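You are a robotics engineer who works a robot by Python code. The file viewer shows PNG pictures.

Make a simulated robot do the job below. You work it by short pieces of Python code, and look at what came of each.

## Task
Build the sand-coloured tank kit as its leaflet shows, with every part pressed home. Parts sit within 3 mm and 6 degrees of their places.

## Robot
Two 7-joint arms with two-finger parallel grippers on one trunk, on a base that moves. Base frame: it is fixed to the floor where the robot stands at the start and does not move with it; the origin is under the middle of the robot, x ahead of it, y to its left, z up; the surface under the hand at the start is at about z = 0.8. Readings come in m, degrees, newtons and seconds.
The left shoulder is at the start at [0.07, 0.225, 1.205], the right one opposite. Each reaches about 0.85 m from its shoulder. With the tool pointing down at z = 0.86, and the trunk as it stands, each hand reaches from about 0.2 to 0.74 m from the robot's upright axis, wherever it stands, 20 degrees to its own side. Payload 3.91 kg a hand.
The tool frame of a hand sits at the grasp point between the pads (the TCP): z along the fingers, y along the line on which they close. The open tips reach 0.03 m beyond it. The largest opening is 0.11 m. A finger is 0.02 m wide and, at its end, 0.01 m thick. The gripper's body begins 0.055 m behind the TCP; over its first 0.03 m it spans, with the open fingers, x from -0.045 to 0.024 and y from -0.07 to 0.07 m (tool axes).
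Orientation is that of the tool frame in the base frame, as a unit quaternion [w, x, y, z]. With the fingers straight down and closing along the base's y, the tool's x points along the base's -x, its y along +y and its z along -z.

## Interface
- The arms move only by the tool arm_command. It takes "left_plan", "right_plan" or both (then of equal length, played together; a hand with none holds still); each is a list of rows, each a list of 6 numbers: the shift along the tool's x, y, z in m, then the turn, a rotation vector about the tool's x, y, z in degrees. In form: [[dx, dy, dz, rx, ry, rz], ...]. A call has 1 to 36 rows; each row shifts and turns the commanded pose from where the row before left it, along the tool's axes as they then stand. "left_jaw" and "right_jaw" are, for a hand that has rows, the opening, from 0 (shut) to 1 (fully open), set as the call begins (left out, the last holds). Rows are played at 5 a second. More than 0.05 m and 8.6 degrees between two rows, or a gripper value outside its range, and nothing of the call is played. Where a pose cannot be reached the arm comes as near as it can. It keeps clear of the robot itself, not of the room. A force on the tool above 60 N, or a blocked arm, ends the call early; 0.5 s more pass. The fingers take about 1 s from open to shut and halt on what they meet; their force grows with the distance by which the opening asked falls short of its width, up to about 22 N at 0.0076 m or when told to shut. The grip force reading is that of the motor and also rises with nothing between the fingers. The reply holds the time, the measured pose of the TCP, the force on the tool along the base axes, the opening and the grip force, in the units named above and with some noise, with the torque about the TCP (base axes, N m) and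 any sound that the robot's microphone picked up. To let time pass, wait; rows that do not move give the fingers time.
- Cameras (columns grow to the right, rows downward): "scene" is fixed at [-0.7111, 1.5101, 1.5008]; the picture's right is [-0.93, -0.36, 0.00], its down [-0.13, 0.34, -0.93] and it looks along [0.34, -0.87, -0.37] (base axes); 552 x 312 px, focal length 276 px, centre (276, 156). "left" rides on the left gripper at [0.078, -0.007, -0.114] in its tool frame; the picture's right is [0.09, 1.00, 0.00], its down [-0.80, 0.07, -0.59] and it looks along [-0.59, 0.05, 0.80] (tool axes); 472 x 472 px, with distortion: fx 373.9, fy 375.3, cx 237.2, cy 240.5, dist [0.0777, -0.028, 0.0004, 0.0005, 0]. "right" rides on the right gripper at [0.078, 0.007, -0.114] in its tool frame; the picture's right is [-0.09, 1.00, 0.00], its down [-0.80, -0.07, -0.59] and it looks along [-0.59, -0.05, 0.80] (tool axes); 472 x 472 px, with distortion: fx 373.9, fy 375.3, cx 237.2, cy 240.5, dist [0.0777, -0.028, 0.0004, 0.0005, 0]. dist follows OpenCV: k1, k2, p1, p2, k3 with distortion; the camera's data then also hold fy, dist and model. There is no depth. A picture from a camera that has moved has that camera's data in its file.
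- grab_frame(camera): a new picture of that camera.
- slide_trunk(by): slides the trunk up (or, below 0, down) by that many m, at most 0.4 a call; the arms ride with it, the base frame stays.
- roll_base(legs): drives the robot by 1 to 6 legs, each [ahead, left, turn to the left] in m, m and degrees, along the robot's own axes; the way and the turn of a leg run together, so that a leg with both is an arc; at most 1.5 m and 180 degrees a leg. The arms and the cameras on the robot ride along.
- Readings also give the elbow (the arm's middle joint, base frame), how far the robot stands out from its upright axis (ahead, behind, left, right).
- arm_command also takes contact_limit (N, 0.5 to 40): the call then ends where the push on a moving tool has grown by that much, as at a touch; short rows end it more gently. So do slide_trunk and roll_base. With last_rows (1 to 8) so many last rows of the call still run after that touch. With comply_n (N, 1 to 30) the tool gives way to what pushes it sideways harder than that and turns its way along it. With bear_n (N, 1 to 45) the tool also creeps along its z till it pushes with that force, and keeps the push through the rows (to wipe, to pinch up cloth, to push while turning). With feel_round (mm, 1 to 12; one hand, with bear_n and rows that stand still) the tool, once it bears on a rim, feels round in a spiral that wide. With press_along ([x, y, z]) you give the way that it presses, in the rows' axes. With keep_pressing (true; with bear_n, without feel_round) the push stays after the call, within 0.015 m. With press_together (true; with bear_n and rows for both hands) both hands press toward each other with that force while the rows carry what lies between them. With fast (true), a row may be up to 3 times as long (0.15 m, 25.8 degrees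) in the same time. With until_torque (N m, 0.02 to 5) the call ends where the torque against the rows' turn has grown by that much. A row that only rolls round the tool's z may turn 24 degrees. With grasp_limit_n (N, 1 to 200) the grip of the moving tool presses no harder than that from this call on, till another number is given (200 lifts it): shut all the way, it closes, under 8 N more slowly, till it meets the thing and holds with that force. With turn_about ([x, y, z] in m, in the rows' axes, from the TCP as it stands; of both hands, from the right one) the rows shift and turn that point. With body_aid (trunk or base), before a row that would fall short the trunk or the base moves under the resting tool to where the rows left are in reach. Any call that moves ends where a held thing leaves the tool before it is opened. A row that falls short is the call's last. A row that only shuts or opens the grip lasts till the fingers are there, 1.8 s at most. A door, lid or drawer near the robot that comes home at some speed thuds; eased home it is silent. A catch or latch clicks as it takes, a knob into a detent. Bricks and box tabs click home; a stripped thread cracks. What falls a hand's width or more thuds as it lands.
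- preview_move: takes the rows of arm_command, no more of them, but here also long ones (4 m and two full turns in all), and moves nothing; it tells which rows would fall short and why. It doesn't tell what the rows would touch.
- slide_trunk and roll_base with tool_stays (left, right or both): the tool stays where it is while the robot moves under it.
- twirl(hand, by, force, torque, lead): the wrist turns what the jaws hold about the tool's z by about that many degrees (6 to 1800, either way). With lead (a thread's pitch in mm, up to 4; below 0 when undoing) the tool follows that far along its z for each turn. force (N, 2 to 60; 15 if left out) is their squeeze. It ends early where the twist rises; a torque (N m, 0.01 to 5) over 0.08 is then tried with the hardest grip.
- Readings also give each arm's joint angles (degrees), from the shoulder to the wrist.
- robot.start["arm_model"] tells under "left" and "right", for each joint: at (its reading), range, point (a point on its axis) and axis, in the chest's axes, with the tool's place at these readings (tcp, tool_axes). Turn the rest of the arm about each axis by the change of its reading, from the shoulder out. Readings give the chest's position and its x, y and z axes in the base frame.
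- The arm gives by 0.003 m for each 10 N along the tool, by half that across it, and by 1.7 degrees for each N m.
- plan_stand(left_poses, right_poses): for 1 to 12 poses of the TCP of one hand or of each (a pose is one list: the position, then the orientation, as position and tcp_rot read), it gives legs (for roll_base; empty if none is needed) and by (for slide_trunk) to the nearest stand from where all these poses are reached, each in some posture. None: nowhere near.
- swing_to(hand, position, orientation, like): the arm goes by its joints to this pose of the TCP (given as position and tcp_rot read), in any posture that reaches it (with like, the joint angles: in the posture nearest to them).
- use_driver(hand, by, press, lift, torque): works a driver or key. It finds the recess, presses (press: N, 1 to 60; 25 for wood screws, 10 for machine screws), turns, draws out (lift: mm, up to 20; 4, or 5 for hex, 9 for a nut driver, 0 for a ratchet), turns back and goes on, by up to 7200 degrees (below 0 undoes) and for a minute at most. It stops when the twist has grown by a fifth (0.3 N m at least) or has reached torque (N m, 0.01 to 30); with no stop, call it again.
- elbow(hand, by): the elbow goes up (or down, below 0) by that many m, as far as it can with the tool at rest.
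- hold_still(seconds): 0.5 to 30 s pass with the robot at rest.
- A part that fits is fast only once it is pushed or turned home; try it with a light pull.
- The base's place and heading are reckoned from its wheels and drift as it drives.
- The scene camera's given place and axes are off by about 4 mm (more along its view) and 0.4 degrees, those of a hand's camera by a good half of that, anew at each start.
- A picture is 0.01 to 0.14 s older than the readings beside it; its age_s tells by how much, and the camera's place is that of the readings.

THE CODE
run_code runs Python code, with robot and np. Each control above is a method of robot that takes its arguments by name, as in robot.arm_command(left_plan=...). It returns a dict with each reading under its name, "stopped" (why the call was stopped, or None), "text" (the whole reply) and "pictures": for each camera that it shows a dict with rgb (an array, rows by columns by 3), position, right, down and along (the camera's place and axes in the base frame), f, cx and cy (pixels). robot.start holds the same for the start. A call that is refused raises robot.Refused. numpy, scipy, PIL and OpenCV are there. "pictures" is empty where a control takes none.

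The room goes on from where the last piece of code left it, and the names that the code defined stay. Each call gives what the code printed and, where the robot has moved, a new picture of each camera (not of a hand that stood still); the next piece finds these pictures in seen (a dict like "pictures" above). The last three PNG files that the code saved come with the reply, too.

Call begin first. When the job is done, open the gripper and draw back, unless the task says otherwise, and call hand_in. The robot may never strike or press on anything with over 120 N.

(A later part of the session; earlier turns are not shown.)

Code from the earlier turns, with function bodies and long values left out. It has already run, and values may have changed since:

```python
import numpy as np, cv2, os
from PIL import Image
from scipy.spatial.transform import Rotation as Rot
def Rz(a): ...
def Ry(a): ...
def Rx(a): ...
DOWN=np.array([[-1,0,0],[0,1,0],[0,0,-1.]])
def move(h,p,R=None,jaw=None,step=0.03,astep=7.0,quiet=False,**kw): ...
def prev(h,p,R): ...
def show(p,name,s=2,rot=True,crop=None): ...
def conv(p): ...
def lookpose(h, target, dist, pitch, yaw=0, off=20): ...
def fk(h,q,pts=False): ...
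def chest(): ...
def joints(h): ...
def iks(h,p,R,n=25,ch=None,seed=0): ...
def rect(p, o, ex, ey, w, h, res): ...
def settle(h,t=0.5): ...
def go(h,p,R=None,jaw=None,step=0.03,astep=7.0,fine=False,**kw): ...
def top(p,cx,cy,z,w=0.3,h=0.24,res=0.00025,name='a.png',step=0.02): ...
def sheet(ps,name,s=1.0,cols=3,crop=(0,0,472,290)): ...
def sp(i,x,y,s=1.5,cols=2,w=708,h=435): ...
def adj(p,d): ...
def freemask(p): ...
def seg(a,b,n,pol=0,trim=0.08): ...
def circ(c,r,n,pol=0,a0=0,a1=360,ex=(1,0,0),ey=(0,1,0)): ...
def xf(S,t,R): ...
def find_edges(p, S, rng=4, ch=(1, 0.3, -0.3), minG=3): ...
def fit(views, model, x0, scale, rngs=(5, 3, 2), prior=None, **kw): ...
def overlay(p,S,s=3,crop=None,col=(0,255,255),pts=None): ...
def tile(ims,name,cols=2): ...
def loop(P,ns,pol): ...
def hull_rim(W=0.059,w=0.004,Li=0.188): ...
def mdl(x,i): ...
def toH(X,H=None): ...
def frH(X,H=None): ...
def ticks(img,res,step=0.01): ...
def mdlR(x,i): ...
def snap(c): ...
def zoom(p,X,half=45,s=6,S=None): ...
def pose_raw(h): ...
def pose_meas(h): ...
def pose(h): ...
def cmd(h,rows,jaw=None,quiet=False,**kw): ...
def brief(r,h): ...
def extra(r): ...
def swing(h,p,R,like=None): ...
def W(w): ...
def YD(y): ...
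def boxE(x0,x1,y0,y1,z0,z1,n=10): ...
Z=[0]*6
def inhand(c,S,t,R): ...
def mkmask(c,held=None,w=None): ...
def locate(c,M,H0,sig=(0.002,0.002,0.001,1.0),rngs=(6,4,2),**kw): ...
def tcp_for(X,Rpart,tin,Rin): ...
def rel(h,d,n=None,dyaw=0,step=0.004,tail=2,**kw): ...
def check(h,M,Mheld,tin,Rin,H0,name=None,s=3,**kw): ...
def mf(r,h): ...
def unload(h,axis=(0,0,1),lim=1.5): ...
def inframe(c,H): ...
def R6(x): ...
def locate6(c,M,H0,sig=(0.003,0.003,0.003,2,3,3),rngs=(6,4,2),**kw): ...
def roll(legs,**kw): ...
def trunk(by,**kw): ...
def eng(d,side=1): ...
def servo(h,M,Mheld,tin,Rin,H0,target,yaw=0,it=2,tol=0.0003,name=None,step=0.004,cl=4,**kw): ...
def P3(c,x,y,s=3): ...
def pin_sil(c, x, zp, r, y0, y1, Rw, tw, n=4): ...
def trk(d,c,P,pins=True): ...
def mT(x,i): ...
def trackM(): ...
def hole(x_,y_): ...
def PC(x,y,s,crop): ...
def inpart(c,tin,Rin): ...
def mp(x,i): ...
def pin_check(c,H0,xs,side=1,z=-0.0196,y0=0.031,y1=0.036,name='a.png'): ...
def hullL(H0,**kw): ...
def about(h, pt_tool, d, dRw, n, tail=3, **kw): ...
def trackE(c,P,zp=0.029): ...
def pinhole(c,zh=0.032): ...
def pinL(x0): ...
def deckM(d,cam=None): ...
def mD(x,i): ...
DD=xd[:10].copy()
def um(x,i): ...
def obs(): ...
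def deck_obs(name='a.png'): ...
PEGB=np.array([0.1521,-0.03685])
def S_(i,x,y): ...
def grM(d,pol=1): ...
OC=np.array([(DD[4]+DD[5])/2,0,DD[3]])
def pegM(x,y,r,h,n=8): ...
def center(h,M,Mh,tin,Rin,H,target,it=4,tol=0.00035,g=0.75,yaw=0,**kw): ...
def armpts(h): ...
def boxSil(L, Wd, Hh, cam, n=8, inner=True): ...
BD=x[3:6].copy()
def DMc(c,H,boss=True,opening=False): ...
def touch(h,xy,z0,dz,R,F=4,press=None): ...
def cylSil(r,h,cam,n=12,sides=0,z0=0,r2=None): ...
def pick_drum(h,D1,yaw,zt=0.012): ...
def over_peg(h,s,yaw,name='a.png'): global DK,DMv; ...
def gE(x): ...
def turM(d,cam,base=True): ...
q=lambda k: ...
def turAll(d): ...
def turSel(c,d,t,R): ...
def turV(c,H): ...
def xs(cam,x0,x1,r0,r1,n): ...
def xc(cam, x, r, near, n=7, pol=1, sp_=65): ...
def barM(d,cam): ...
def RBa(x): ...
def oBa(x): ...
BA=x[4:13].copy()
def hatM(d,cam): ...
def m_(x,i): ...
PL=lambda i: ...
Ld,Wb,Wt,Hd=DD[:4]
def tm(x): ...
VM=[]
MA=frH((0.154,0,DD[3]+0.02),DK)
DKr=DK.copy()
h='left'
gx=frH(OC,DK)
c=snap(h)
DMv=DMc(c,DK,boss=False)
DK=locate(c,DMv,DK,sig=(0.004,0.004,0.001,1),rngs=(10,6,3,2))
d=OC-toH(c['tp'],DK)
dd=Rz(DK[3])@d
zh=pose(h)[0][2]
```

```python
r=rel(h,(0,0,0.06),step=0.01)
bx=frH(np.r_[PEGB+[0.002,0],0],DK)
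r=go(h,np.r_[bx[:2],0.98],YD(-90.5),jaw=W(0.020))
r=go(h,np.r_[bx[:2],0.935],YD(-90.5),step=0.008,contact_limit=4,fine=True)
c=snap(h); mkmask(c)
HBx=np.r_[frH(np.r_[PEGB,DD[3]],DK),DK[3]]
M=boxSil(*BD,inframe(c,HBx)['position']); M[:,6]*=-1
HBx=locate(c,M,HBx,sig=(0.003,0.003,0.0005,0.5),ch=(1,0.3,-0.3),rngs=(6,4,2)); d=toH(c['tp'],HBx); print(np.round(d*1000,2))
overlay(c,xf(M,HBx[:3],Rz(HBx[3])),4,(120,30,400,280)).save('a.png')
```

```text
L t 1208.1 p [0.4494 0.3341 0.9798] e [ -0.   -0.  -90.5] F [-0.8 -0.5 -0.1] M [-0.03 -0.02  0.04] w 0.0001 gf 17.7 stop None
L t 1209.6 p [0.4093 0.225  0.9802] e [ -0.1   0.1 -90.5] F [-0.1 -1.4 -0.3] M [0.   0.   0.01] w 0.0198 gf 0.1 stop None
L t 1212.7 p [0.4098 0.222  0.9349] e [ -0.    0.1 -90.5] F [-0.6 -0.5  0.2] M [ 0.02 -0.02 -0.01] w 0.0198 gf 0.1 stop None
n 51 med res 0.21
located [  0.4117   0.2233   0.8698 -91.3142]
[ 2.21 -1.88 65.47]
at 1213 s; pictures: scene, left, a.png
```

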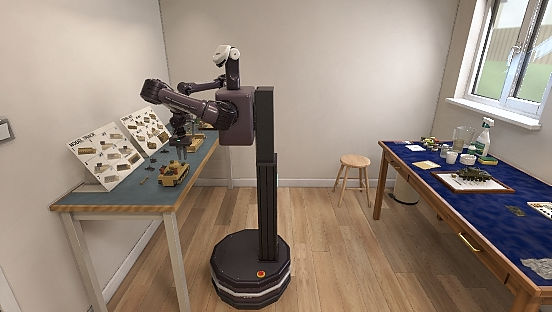

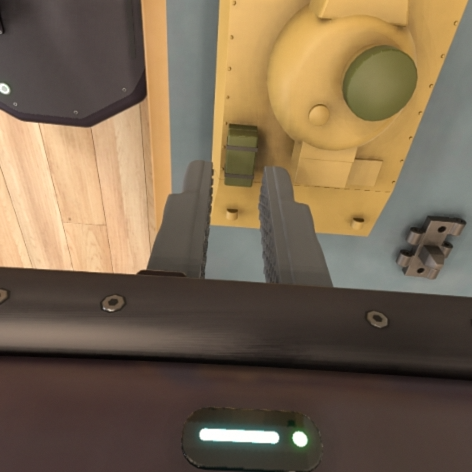

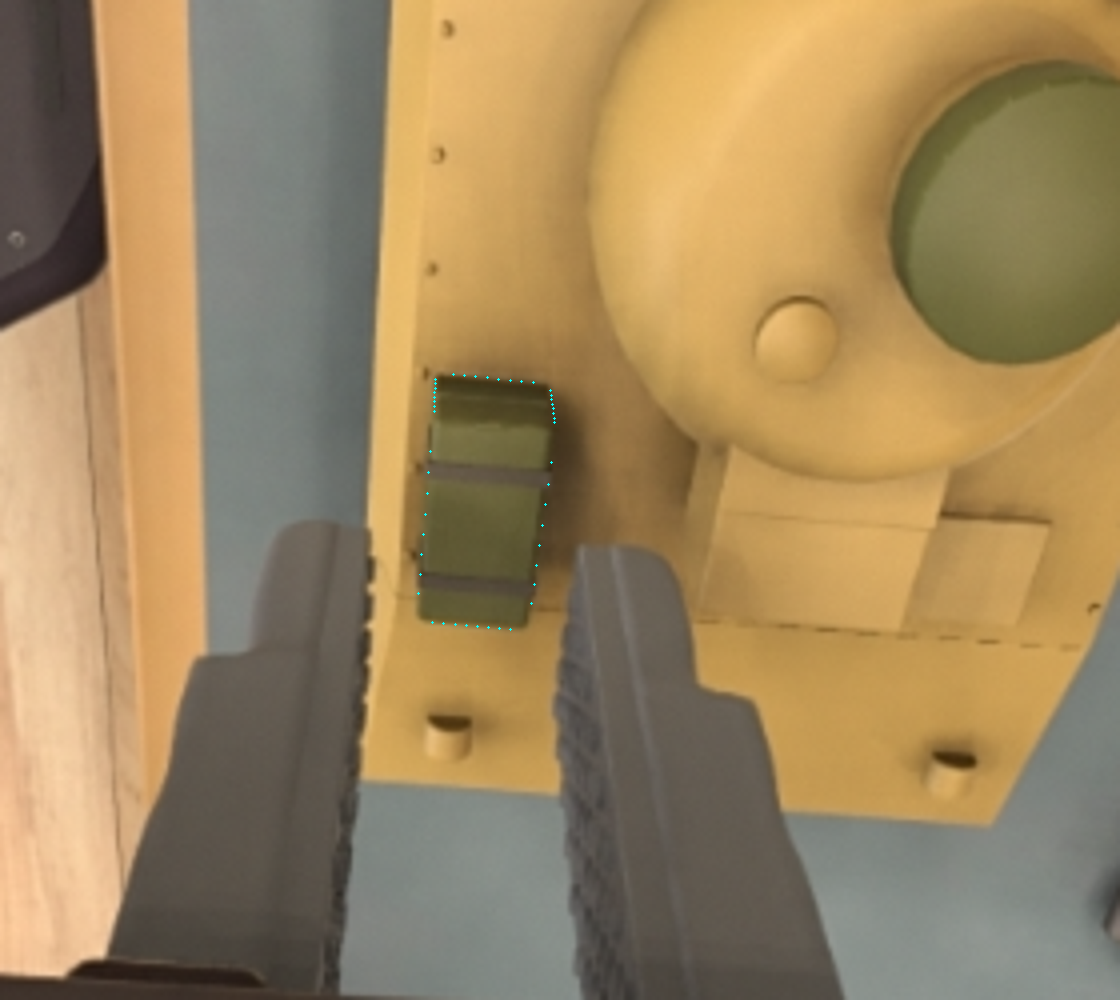

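```python
r=rel(h,(0.0017,0,-0.006),step=0.003,contact_limit=3)
r=rel(h,(0,0,0.9065-pose(h)[0][2]),step=0.003,contact_limit=3)
r=cmd(h,[Z]*7,jaw=0)
c0=snap(h); f0=mf(robot.hold_still(seconds=1.0),h)
r=rel(h,(0,0,0.002),step=0.0005,contact_limit=4,tail=3)
c1=snap(h); f1=mf(robot.hold_still(seconds=1.0),h); print(f0,f1)
r=rel(h,(0,0,-0.0035),step=0.0005,contact_limit=3,tail=3)
c2=snap(h)
a0,a1=[c['rgb'][60:260,140:400].astype(float) for c in (c0,c1)]
tile([Image.fromarray(a.astype(np.uint8)).resize((780,600),Image.BICUBIC) for a in (a0,a1,np.clip(128+(a1-a0)*3,0,255))],'a.png',2)
```

```text
L t 1213.9 p [0.4115 0.2223 0.9287] e [  0.2   0.1 -90.5] F [-0.1  0.4  0.1] M [-0.   -0.01  0.  ] w 0.0198 gf 0.0 stop None
L t 1216.3 p [0.4115 0.2219 0.9066] e [  0.3   0.1 -90.5] F [ 0.1 -0.1 -0.6] M [-0.01  0.07  0.02] w 0.0198 gf 0.0 stop None
L t 1218.3 p [0.4115 0.2216 0.9067] e [  0.3   0.2 -90.5] F [-0.3 -0.6  0.2] M [ 0.01 -0.    0.01] w 0.0129 gf 22.2 stop None
L t 1221.1 p [0.4116 0.2219 0.9087] e [  0.3   0.2 -90.5] F [-0.5 -1.   0.4] M [-0.   -0.01 -0.04] w 0.0129 gf 21.8 stop None
[-0.15  0.07 -0.13] [ 0.13 -0.17  0.24]
L t 1223.6 p [0.411  0.2209 0.9067] e [  0.2   0.2 -90.6] F [-0.6 -1.   1.2] M [0.04 0.   0.01] w 0.0129 gf 22.4 stop stopped in row 5 (left hand): the force on the tool changed by as much as was asked; the commanded pose now lies on the row's line, as far along as the tool got
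   > stopped in row 5 (left hand): the force on the tool changed by as much as was asked; the commanded pose now lies on the row's line, as far along as the tool got
at 1224 s; pictures: scene, left, a.png
```

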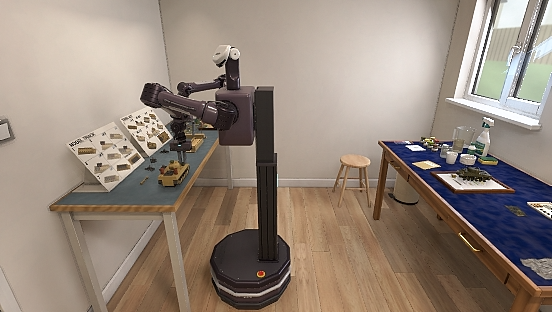

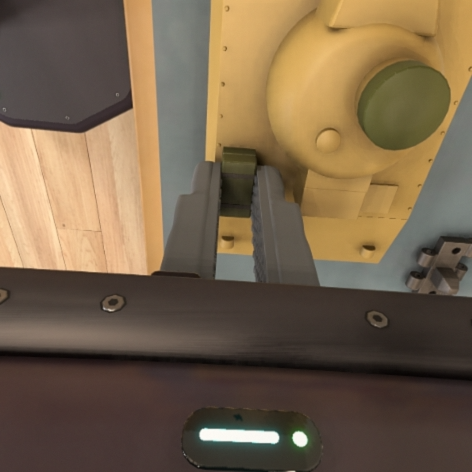

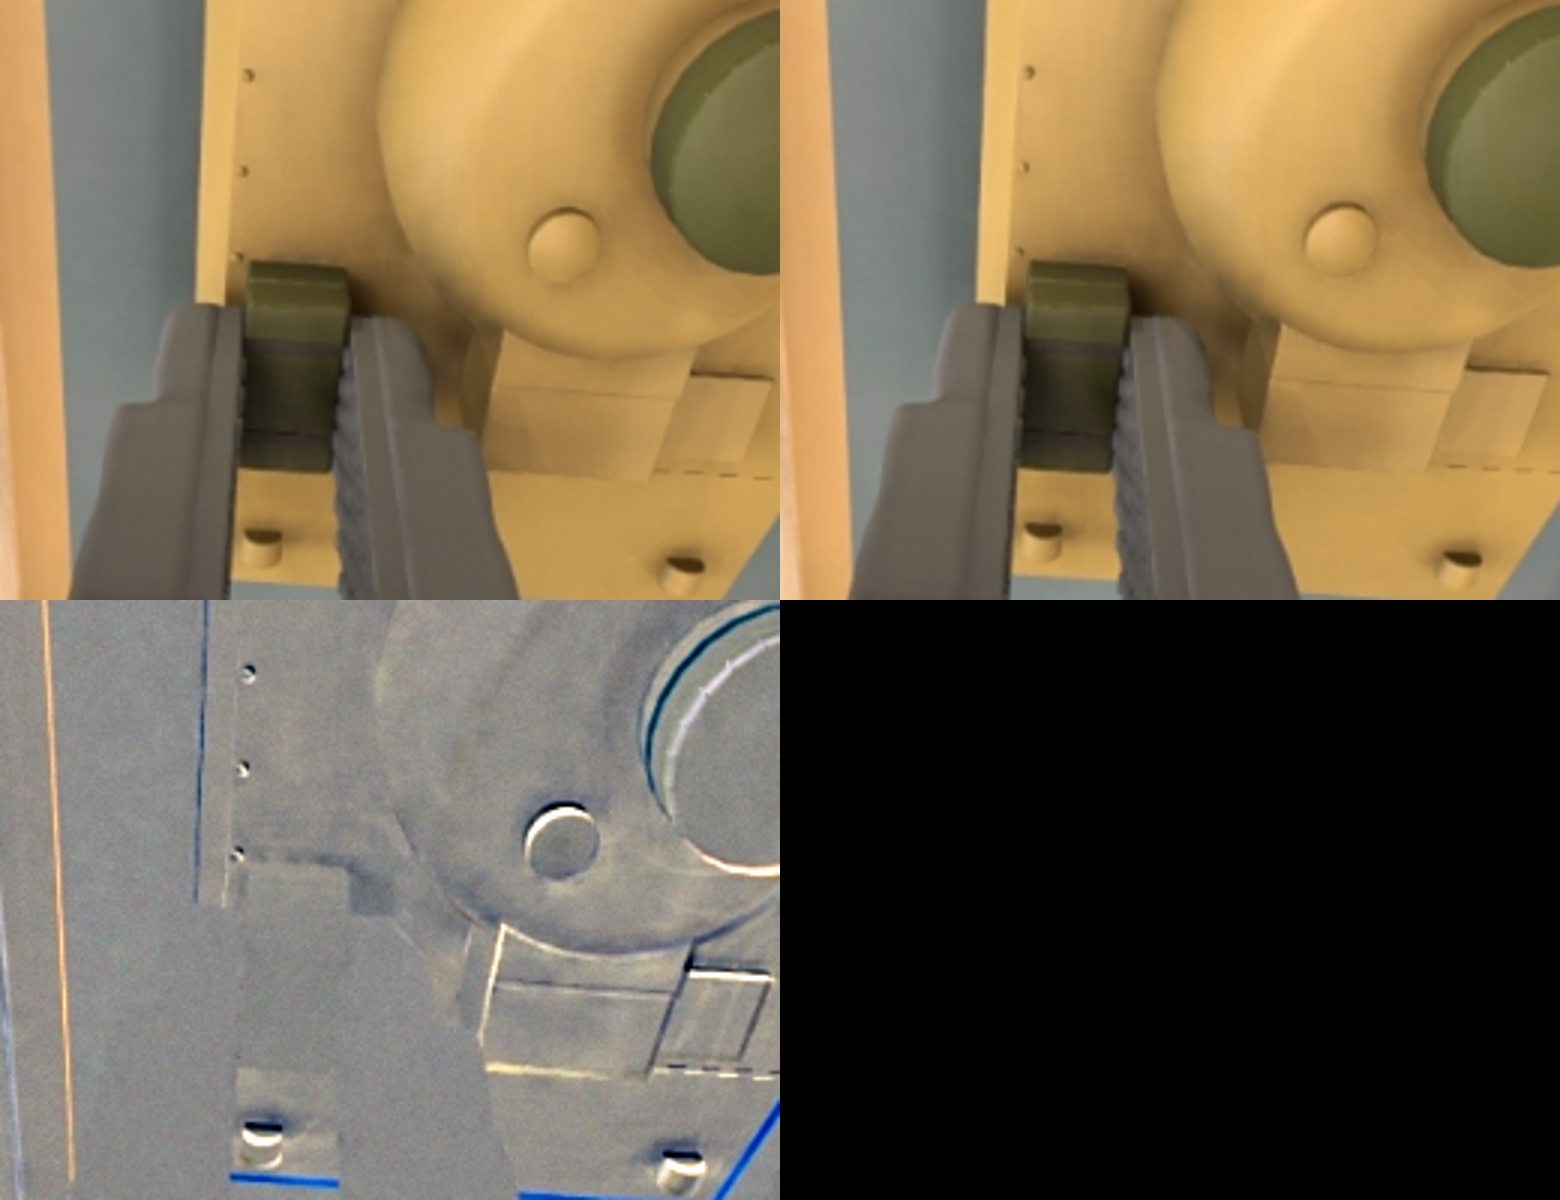

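```python
r=cmd(h,[Z]*8,bear_n=10)
r=unload(h)
r=cmd(h,[Z]*5,jaw=W(0.020))
r=rel(h,(0,0,0.018),step=0.003,contact_limit=4)
r=cmd(h,[Z]*4,jaw=0)
r=rel(h,(0,0.002,-0.006),step=0.002,contact_limit=3)
r=rel(h,(0,0,-0.007),step=0.001,contact_limit=3)
r=cmd(h,[Z]*10,bear_n=15)
r=unload(h)
r=rel(h,(0,0,0.07),step=0.01)
r=go(h,np.array([0.46,0.50,1.02]),YD(-90),jaw=1)
# mantlet face from the right camera's two views
def manM(x):
    xm,z0,z1,w,zh,rh,yc=x
    return np.vstack([circ((xm,yc,zh),rh,16,-1,ex=(0,1,0),ey=(0,0,1)),seg((xm,yc-w,z1),(xm,yc+w,z1),10,1),seg((xm,yc-w,z0),(xm,yc+w,z0),10,1),seg((xm,yc-w,z0),(xm,yc-w,z1),6,0),seg((xm,yc+w,z0),(xm,yc+w,z1),6,0)])
HV=[]
for c in VM:
    mkmask(c,w=0.11); HV.append(locate(c,DMc(c,DKr,boss=False),DKr,sig=(0.003,0.003,0.001,1),rngs=(6,4,2)))
xm=fit(2,lambda x,i:(VM[i],xf(manM(x),HV[i][:3],Rz(HV[i][3]))),[0.1545,Hd+0.008,Hd+0.026,0.012,Hd+0.017,0.0033,0],[.001]*7,(6,4,2),prior=lambda x:[(x[0]-0.1545)/0.001*0.5]); print(np.round(xm*1000,2))
tile([zoom(c,MA,60,6,xf(np.vstack([manM(xm),DMc(c,H_,boss=False)]),H_[:3],Rz(H_[3]))) for c,H_ in zip(VM,HV)],'a.png',2)
```

```text
L t 1225.3 p [0.4114 0.2213 0.9062] e [  0.3   0.4 -90.5] F [-1.8  0.8  9.5] M [0.13 0.04 0.01] w 0.0129 gf 21.9 stop None
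L t 1228.9 p [0.4115 0.2209 0.9077] e [  0.3   0.2 -90.5] F [-0.3  0.4  0.1] M [-0.02 -0.    0.02] w 0.0129 gf 21.8 stop None
L t 1230.3 p [0.4115 0.2213 0.9072] e [  0.2   0.1 -90.5] F [ 0.8 -0.4 -0.5] M [-0.02 -0.02  0.01] w 0.0197 gf 0.0 stop None
L t 1232.3 p [0.4112 0.2213 0.9251] e [  0.2   0.1 -90.5] F [ 0.4  0.5 -0.3] M [-0.01 -0.03  0.02] w 0.0197 gf 0.1 stop None
L t 1233.7 p [0.411  0.2214 0.9249] e [  0.2   0.1 -90.5] F [ 1.5 -0.  -0.9] M [-0.02  0.01 -0.02] w 0.0001 gf 16.8 stop None
L t 1235.1 p [0.4111 0.2235 0.919 ] e [  0.1   0.  -90.5] F [-0.3 -0.8 -0.4] M [ 0.01 -0.01  0.06] w 0.0001 gf 17.7 stop None
L t 1237.3 p [0.4111 0.2231 0.9147] e [  0.1  -0.  -90.4] F [ 0.  -0.2  0.7] M [-0.    0.04  0.05] w 0.0001 gf 16.9 stop stopped in row 9 (left hand): the force on the tool changed by as much as was asked; the commanded pose now lies on the row's line, as far along as the tool got
   > stopped in row 9 (left hand): the force on the tool changed by as much as was asked; the commanded pose now lies on the row's line, as far along as the tool got
L t 1239.5 p [0.4101 0.2234 0.9149] e [  0.2  -0.  -90.4] F [-1.1  2.2 14.6] M [0.08 0.04 0.  ] w 0.0001 gf 17.6 stop None
L t 1242.4 p [0.4105 0.2235 0.9159] e [  0.2   0.1 -90.5] F [ 0.6  0.5 -0.4] M [-0.02 -0.02 -0.01] w 0.0001 gf 16.8 stop None
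L t 1244.5 p [0.4108 0.2246 0.9842] e [  0.2   0.  -90.5] F [-0.5 -0.9  0. ] M [0.02 0.03 0.01] w 0.0001 gf 17.6 stop None
L t 1247.8 p [0.4595 0.5    1.0214] e [ -0.  -0. -90.] F [0.4 0.4 0.1] M [ 0.01 -0.03  0.03] w 0.1101 gf 0.0 stop None
n 56 med res 0.09
located [  0.4495   0.3777   0.848  -90.4965]
n 75 med res 0.19
located [  0.4509   0.3761   0.8474 -90.515 ]
n 94 med res 0.23
[154.59  27.06  44.79  12.28  36.     3.26  -0.14]
at 1248 s; pictures: scene, left, a.png
```

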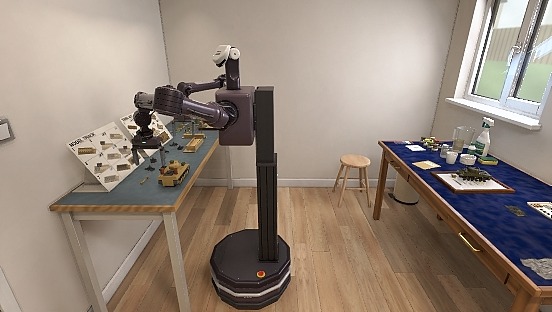

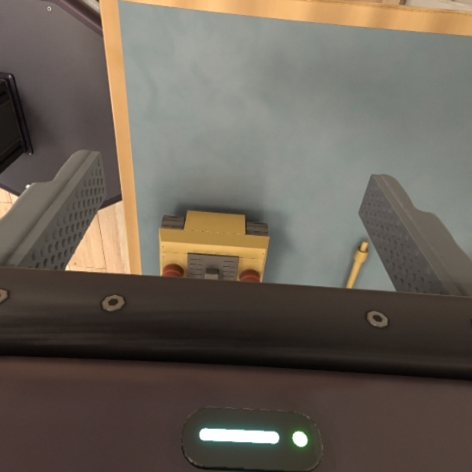

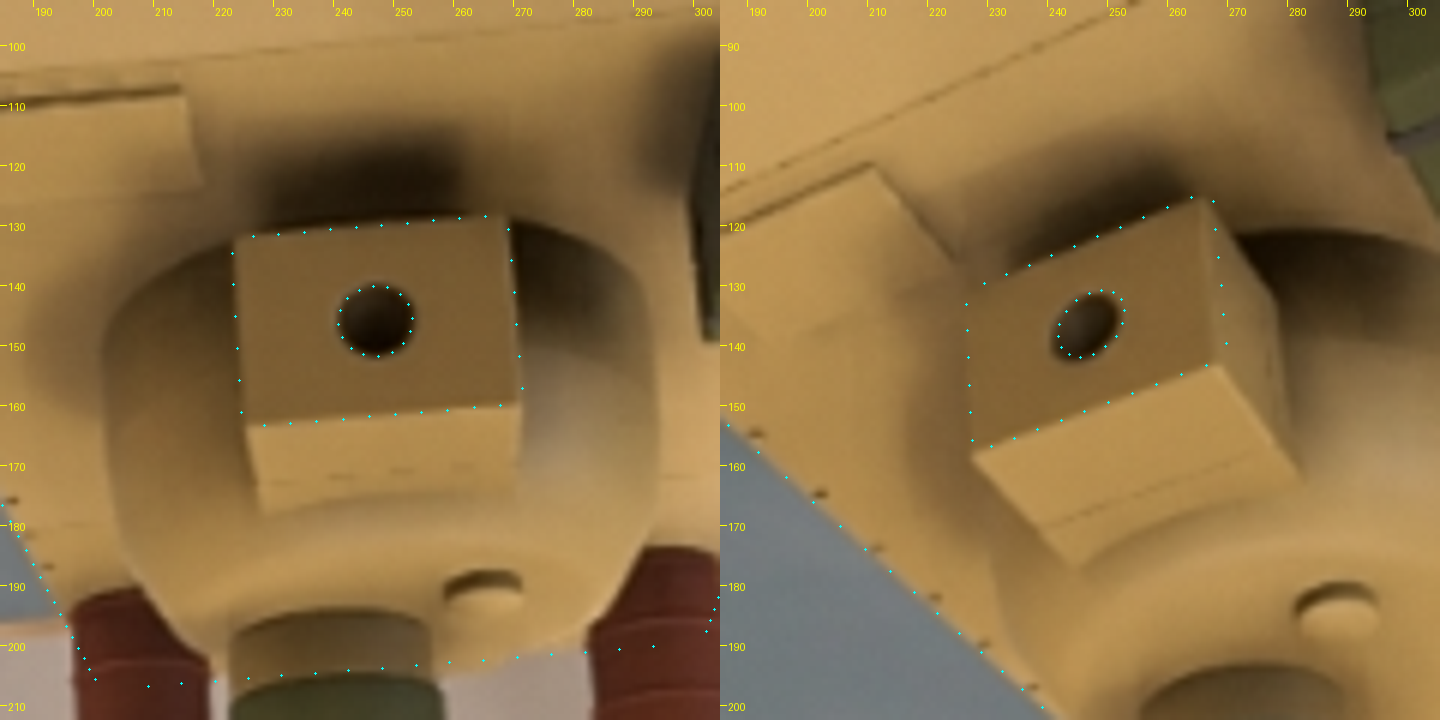

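```python
r=roll([[0.03,0.09,0]])
h='right'
BO=np.array([0.6135,0.335,0.8053,-91.])
Rg=Rz(BO[3]+180)@Ry(-15)@DOWN
GT=np.array([0.041,0,-0.0022])
pg=frH(GT,BO)-Rg[:,2]*0.03; print(pg)
r=go(h,np.array([0.58,0.18,0.99]),Rg,jaw=W(0.024)); print(joints(h))
r=go(h,pg+[0,0.0,0.07],Rg,step=0.015,contact_limit=6); print(joints(h))
c=snap(h); mkmask(c); M=barM(BA,inframe(c,BO)['position']); H=locate(c,M,BO,sig=(0.005,0.005,0.0005,2),rngs=(10,6,3,2),ch=(1,0.3,-0.9))
d=GT-toH(c['tp']+c['tR'][:,2]*0.03,H); print(np.round(d*1000,2))
overlay(c,xf(M,H[:3],Rz(H[3])),3).save('a.png')
```

```text
base [0.075 0.328 0.   ] -0.8000000000000007 None
[0.61264894 0.28624286 0.83207777]
R t 1251.4 p [0.5796 0.1808 0.9899] e [ -0.1 -14.9  89.2] F [0.5 0.  0.8] M [0.02 0.02 0.  ] w 0.024 gf 0.0 stop None
[ 113.3   41.3 -114.2   99.7  -65.1   23.1   61. ]
R t 1257.5 p [0.6114 0.2879 0.9036] e [ -0.  -14.9  88.8] F [-0.1 -0.1  0.3] M [-0.01  0.   -0.03] w 0.024 gf 0.2 stop None
[  99.3   21.1 -113.5   83.4  -56.9   17.    66.4]
n 81 med res 0.29
located [  0.6149   0.3393   0.7994 -90.0439]
[ -1.82   2.61 -77.34]
at 1258 s; pictures: scene, right, left, a.png
```

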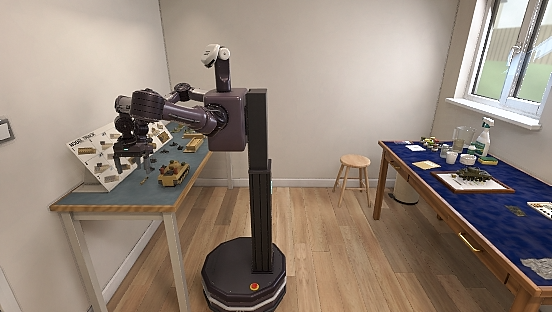

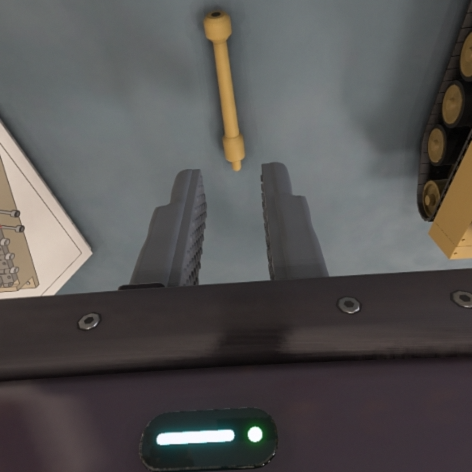

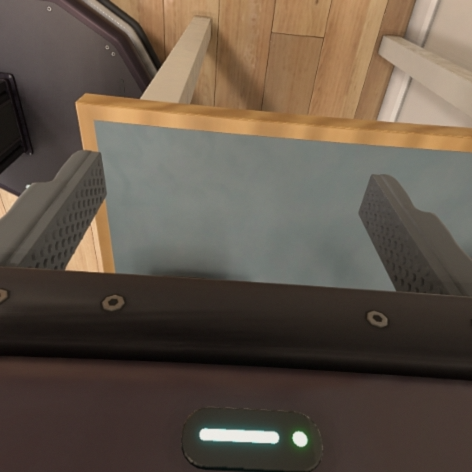

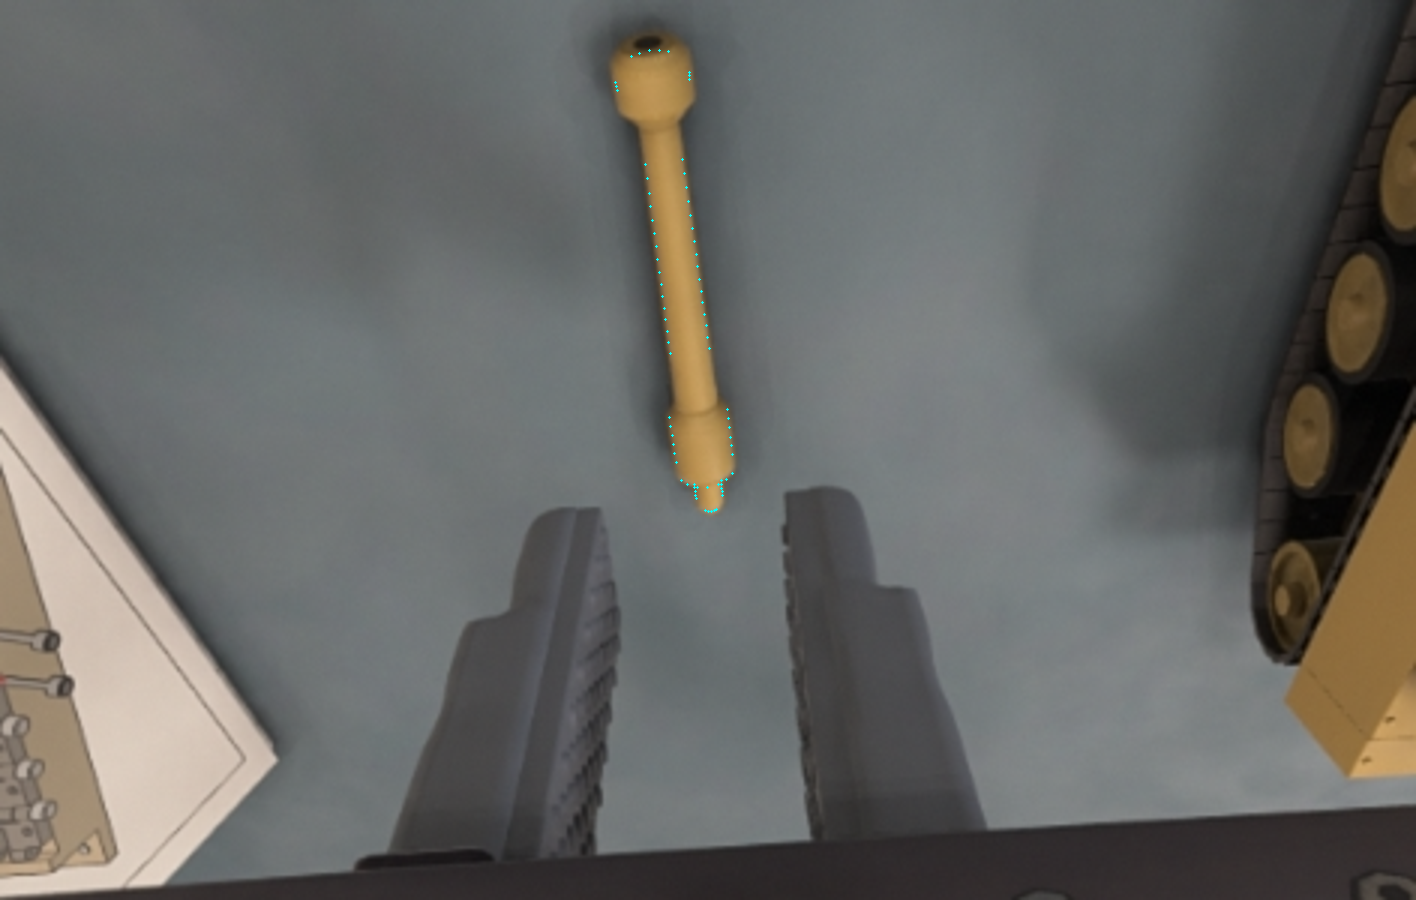

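```python
def barM2(c,H):
    cam=inframe(c,H)['position']; lp,rp,lc,rc,rs0,rs1,lm,L,rm=BA
    return np.vstack([xs(cam,-lp+0.002,-0.005,rp,rp,4),xs(cam,0.001,0.014,rc,rc,7),xs(cam,0.019,lm-0.007,rs0+0.0001,rs1,18),xc(cam,-lp,rp*0.6,1,5,0,45),xc(cam,0,rc,1,9,0)[[0,1,7,8]]])
kw=dict(ch=(1,0.3,-0.9))
H=locate(c,barM2(c,BO),np.r_[0.6145,0.336,0.8053,-90.2],sig=(0.005,0.005,0.0002,2),rngs=(8,5,2),**kw)
Rg=Rz(H[3]+180)@Ry(-15)@DOWN
pg=frH(GT,H)-Rg[:,2]*0.03
r=go(h,pg+[0,0,0.02],Rg,step=0.008,contact_limit=4,fine=True)
c=snap(h); mkmask(c); H=locate(c,barM2(c,H),H,sig=(0.003,0.003,0.0002,2),rngs=(6,4,2),**kw)
d=GT-toH(c['tp']+c['tR'][:,2]*0.03,H); ye=Rot.from_matrix(c['tR']@DOWN.T).as_euler('xyz',degrees=True)[2]; print(np.round(d*1000,2),H[3]+180-ye)
dd=Rz(H[3])@d
r=rel(h,(dd[0],dd[1],-0.012),dyaw=H[3]+180-ye,step=0.003,contact_limit=3)
r=rel(h,(0,0,-0.011),step=0.0008,contact_limit=2.5)
zt=pose(h)[0][2]
r=rel(h,(0,0,0.0008),tail=3)
c=snap(h); mkmask(c); M=barM2(c,H); H=locate(c,M,H,sig=(0.003,0.003,0.0002,2),rngs=(6,4,2),**kw)
print(np.round(toH(c['tp']+c['tR'][:,2]*0.03,H)*1000,2))
overlay(c,xf(M,H[:3],Rz(H[3])),3).save('a.png')
```

```text
n 71 med res 0.07
located [  0.6145   0.3342   0.8053 -90.057 ]
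R t 1261.7 p [0.6143 0.2855 0.8519] e [ -0.1 -15.   90.1] F [-0.3 -0.3 -0.1] M [-0.01 -0.02  0.  ] w 0.024 gf 0.0 stop None
n 71 med res 0.11
located [  0.6137   0.3321   0.8056 -90.1088]
[  2.82  -0.23 -19.35] -0.4231681032715926
R t 1263.3 p [0.6141 0.2829 0.8396] e [ -0.1 -15.   89.7] F [ 0.2  0.2 -0.2] M [0.02 0.02 0.  ] w 0.024 gf 0.0 stop None
R t 1266.3 p [0.6133 0.2827 0.831 ] e [ -0.  -15.   89.8] F [ 0.4  0.2 -0.3] M [ 0.02 -0.03 -0.01] w 0.024 gf 0.0 stop stopped in row 12 (right hand): the force on the tool changed by as much as was asked; the commanded pose now lies on the row's line, as far along as the tool got
   > stopped in row 12 (right hand): the force on the tool changed by as much as was asked; the commanded pose now lies on the row's line, as far along as the tool got
R t 1267.2 p [0.6137 0.2826 0.8323] e [  0.  -15.   89.8] F [ 0.1 -0.  -0.3] M [-0.01  0.01 -0.03] w 0.024 gf 0.1 stop None
n 71 med res 0.1
located [  0.6152   0.3308   0.8057 -90.1516]
[40.51 -0.03 -2.19]
at 1267 s; pictures: scene, right, a.png
```

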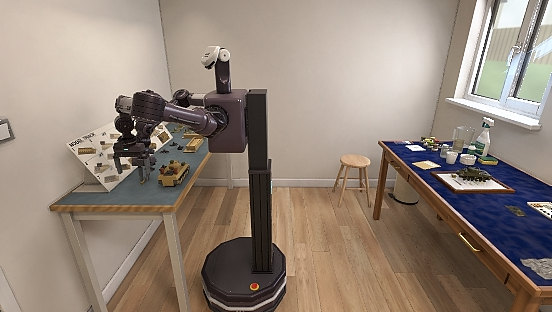

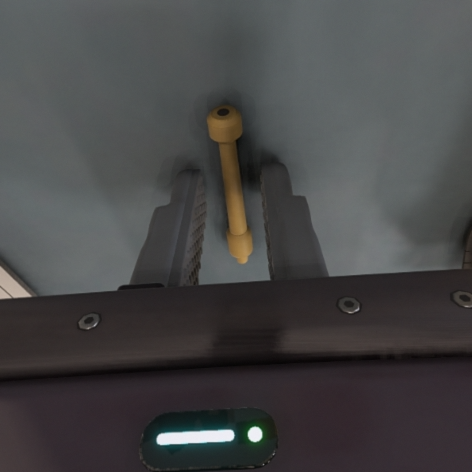

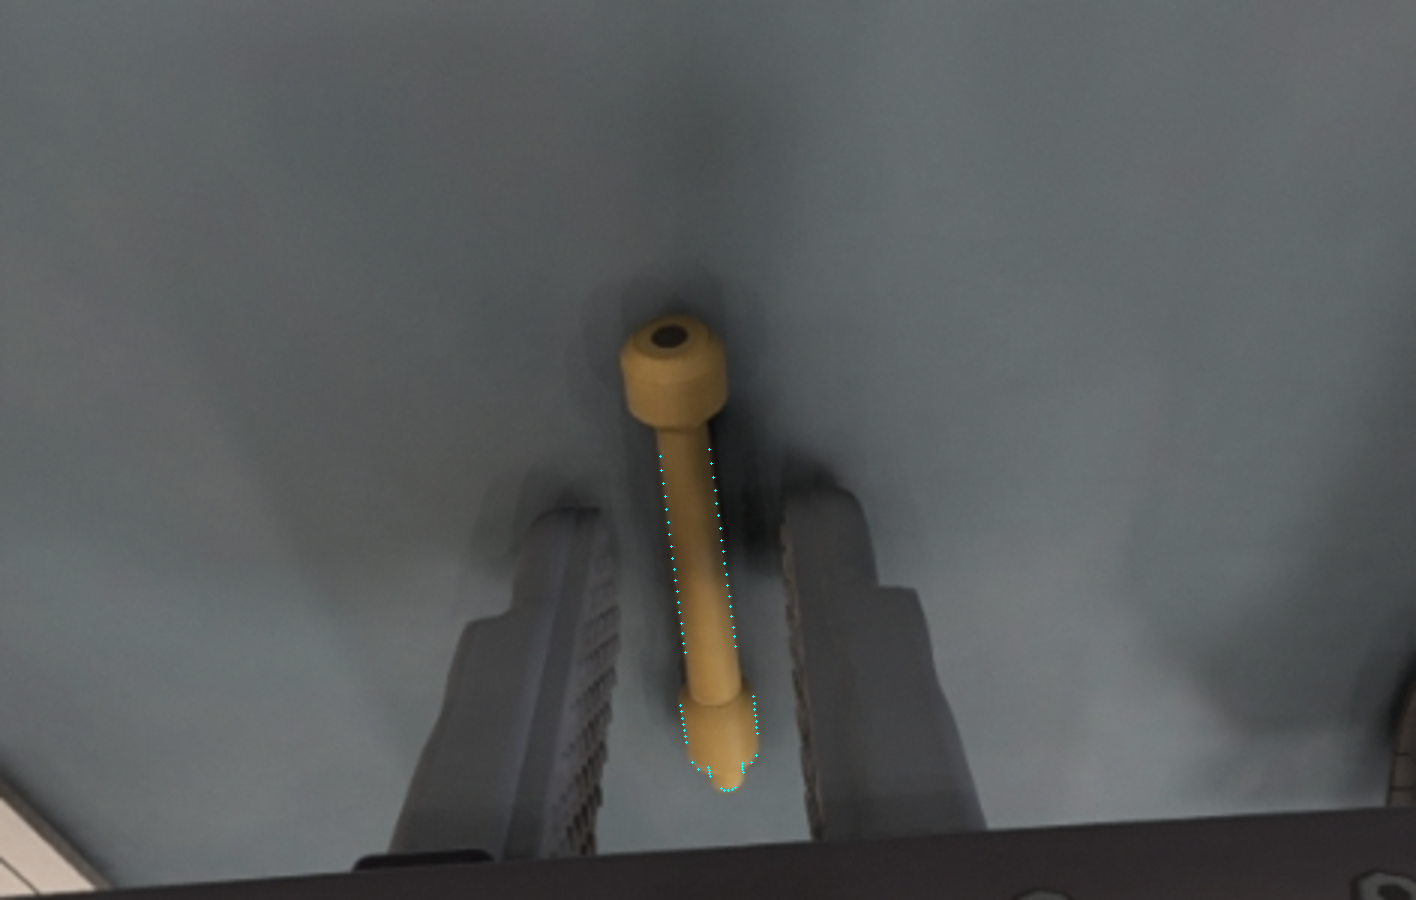

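```python
cpre=c
r=cmd(h,[Z]*7,jaw=0)
c=snap(h); c['mask']=np.ones((472,472),np.uint8); cg=c
r=rel(h,(0,0,0.04),step=0.005,contact_limit=5)
c=snap(h); c['mask']=np.ones((472,472),np.uint8)
tin0=cpre['tR'].T@(H[:3]-cpre['tp']); Rin0=cpre['tR'].T@Rz(H[3]); print(np.round(tin0*1000,2))
S=xf(M,tin0,Rin0)
tile([overlay(cc,inhand(cc,M,tin0,Rin0),5,(180,90,290,280)) for cc in (cpre,cg,c)],'a.png',3)
```

```text
R t 1269.4 p [0.614  0.283  0.8324] e [ -0.  -15.   89.8] F [ 0.7  0.3 -0.6] M [-0.   -0.01  0.  ] w 0.0063 gf 22.2 stop None
R t 1271.8 p [0.6142 0.2827 0.8726] e [ -0.  -15.   89.8] F [ 0.2 -0.2 -0.1] M [-0.01  0.04 -0.02] w 0.0063 gf 21.6 stop None
[-39.7    0.02  38.35]
at 1272 s; pictures: scene, right, a.png
```

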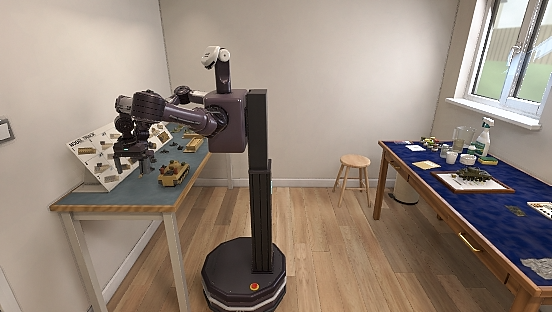

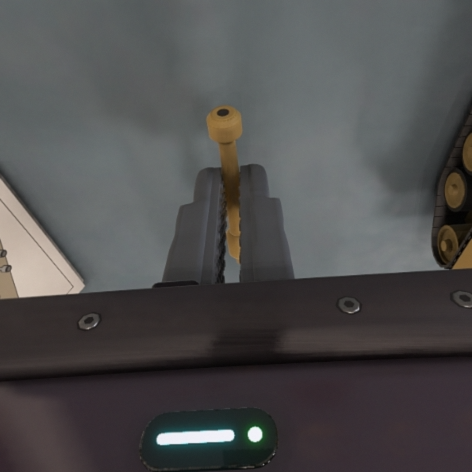

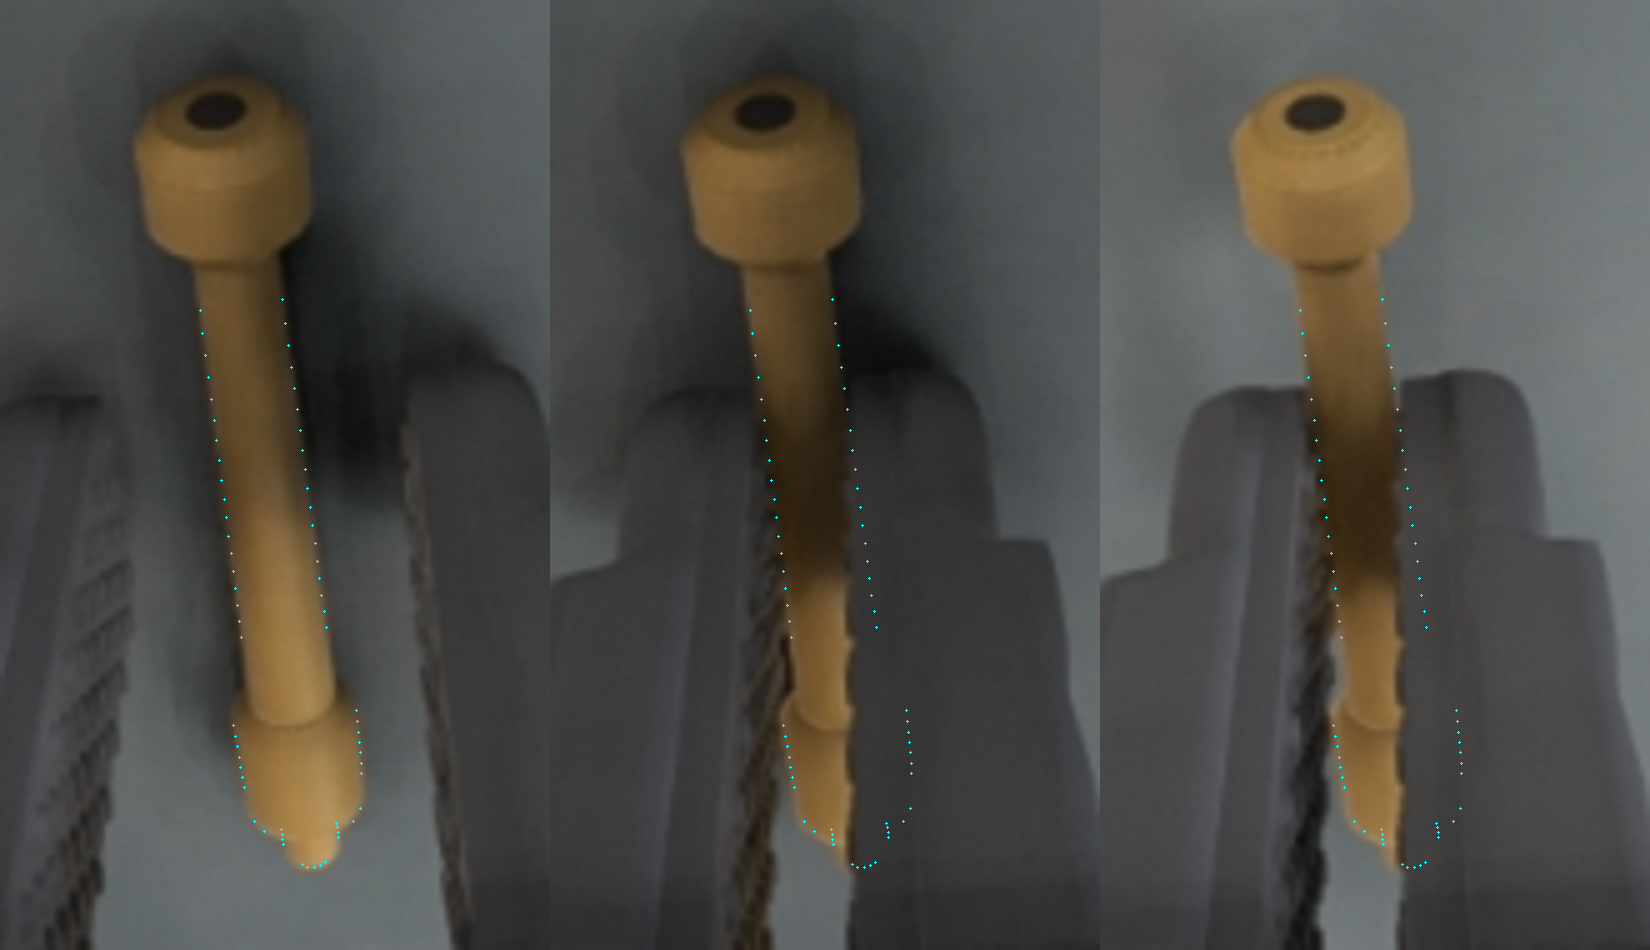

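```python
tin=tin0+np.array([0,0.0003,0]); Rin=Rin0.copy()
MBa=np.vstack([circ((x_,0,0),r_,8,ex=(0,1,0),ey=(0,0,1)) for x_,r_ in ((-0.0104,0.003),(0,0.006),(0.015,0.006),(0.072,0.006),(0.082,0.006))])
r=go(h,np.array([0.60,0.27,0.97]),Rg,step=0.015)
r=roll([[-0.02,-0.11,0]])
HOLE=np.array([0.154,0,Hd+0.0165])
DK=np.array([0.450,0.375,0.8478,-90.5])
pp,RR=tcp_for(frH(HOLE+[0.030,0,0.0],DK),Rz(DK[3]),tin,Rin); print(pp)
r=go(h,np.r_[pp[:2],0.97],RR,step=0.015)
r=go(h,pp+[0,0,0.012],RR,step=0.008,contact_limit=4)
c=snap(h); DMv=DMc(c,DK,boss=False)
X,e,DK,c=check(h,DMv,MBa,tin,Rin,DK,'a.png',sig=(0.005,0.005,0.0005,1),rngs=(12,8,4,2))
```

```text
R t 1273.7 p [0.6005 0.2702 0.9695] e [ -0.  -15.   89.9] F [ 0.9 -0.4  0.3] M [-0.   -0.01  0.  ] w 0.0063 gf 21.7 stop None
base [0.055 0.219 0.   ] -0.1999999999999993 None
[0.44821247 0.14274979 0.91137126]
R t 1278.0 p [0.449  0.1434 0.9701] e [  0.1 -15.   89.4] F [-0.2  0.4  0.1] M [-0.    0.02  0.02] w 0.0063 gf 22.3 stop None
R t 1280.4 p [0.4484 0.1429 0.9233] e [  0.  -15.   89.4] F [-0.1 -0.4 -0.2] M [-0.02  0.02 -0.02] w 0.0063 gf 22.1 stop None
n 24 med res 0.49
located [  0.4525   0.3749   0.8478 -90.4824]
part in frame [183.64  -1.51  48.64] [-0.06  0.   -0.03]
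at 1280 s; pictures: scene, right, left, a.png
```

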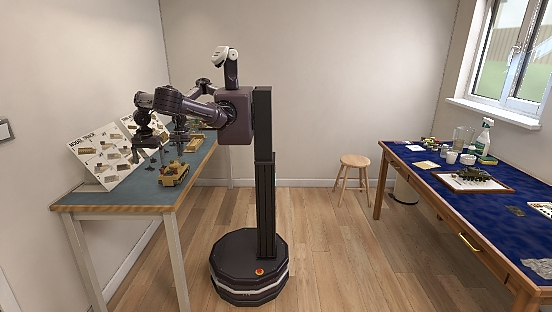

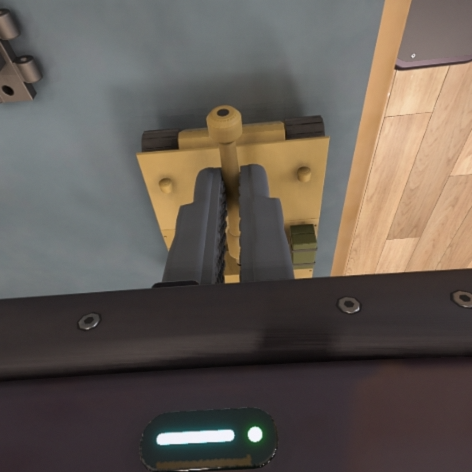

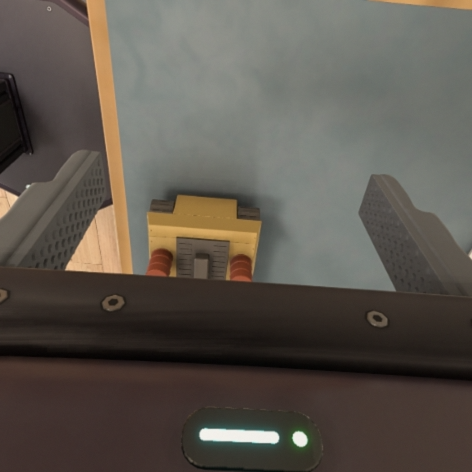

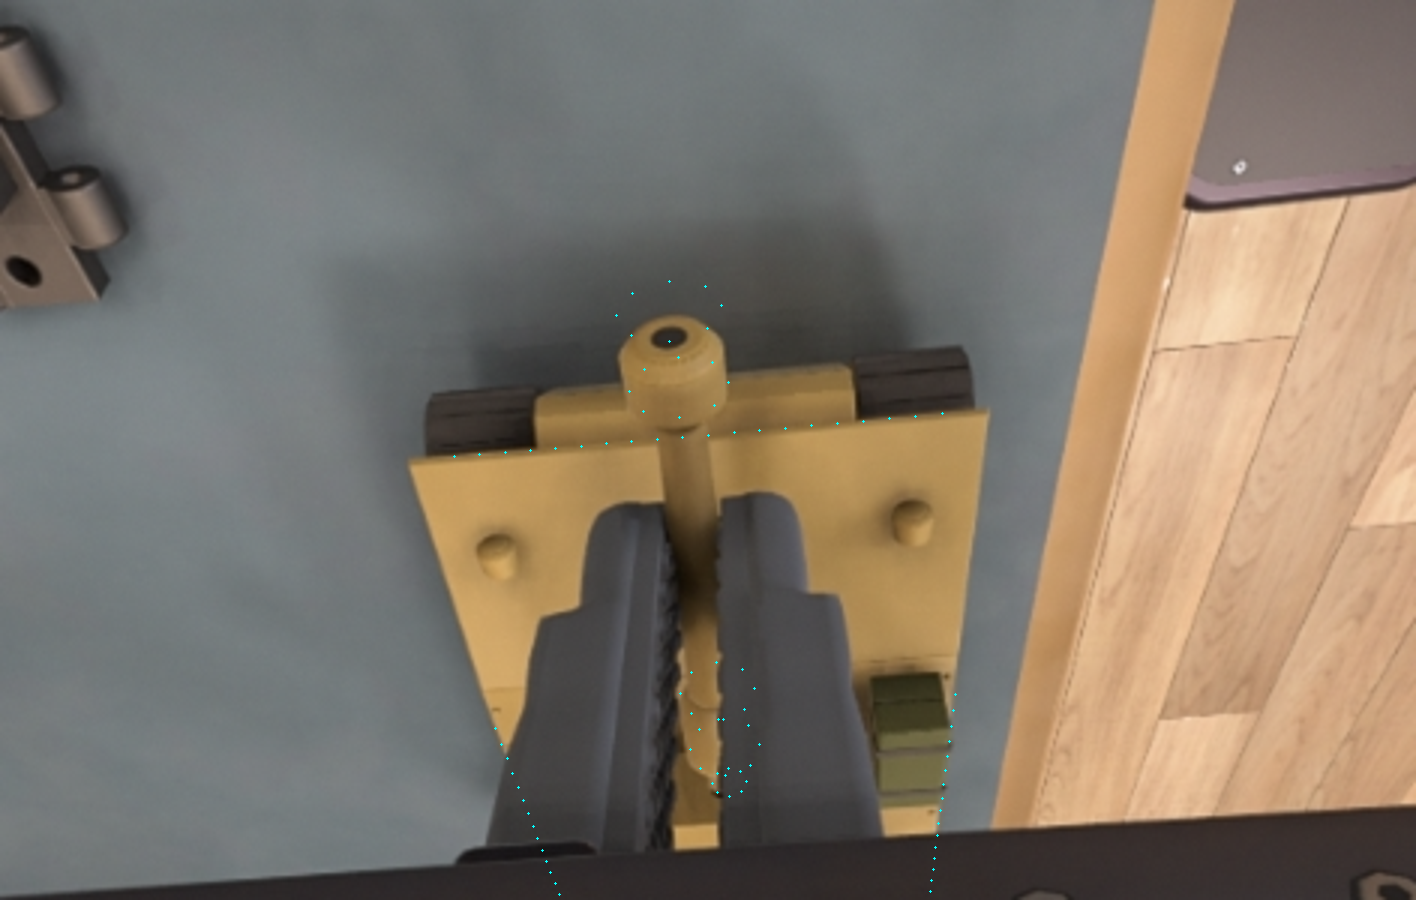

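```python
DMn=np.vstack([seg((Ld,-Wb/2,0.0005),(Ld,Wb/2,0.0005),24,1)]+[seg((0.167,s*Wt/2,Hd),(Ld,s*Wb/2,0.001),16,-s,0.06) for s in (-1,1)]+[seg((0.10,Wt/2,Hd),(0.165,Wt/2,Hd),14,-1)])
X,e,DK,c=check(h,DMn,MBa,tin,Rin,DK,'a.png',sig=(0.005,0.005,0.0005,1),rngs=(6,4,2))
HW=frH(HOLE+[0.01,0,0],DK)
for yaw,pitch,dist,off in [(-170,40,0.33,20),(-160,35,0.32,22),(-150,35,0.30,22),(-140,35,0.28,22)]:
    p,R=lookpose('left',HW,dist,pitch,yaw,off=off); o=iks('left',p,R,n=5); print(yaw,pitch,np.round(p,3),[(round(a[0]),np.round(a[1])) for a in o[:2]])
print(pose('left')[0],joints('left'))
```

```text
n 54 med res 0.14
located [  0.4529   0.3752   0.8475 -90.5325]
part in frame [183.96  -1.7   48.96] [-0.06  0.    0.02]
-170 40 [0.603 0.231 1.012] []
-160 35 [0.584 0.252 1.01 ] []
-150 35 [0.561 0.266 0.999] [(12, array([ 115.,    8., -135.,   68.,  -57.,   72.,    3.]))]
-140 35 [0.537 0.274 0.988] [(24, array([ 112.,   21., -123.,   80.,  -59.,   58.,   15.]))]
[0.46940974 0.4824673  1.02072378] [ 135.2   57.1 -127.5  120.   -80.1   20.7   57.5]
at 1280 s; pictures: a.png
```

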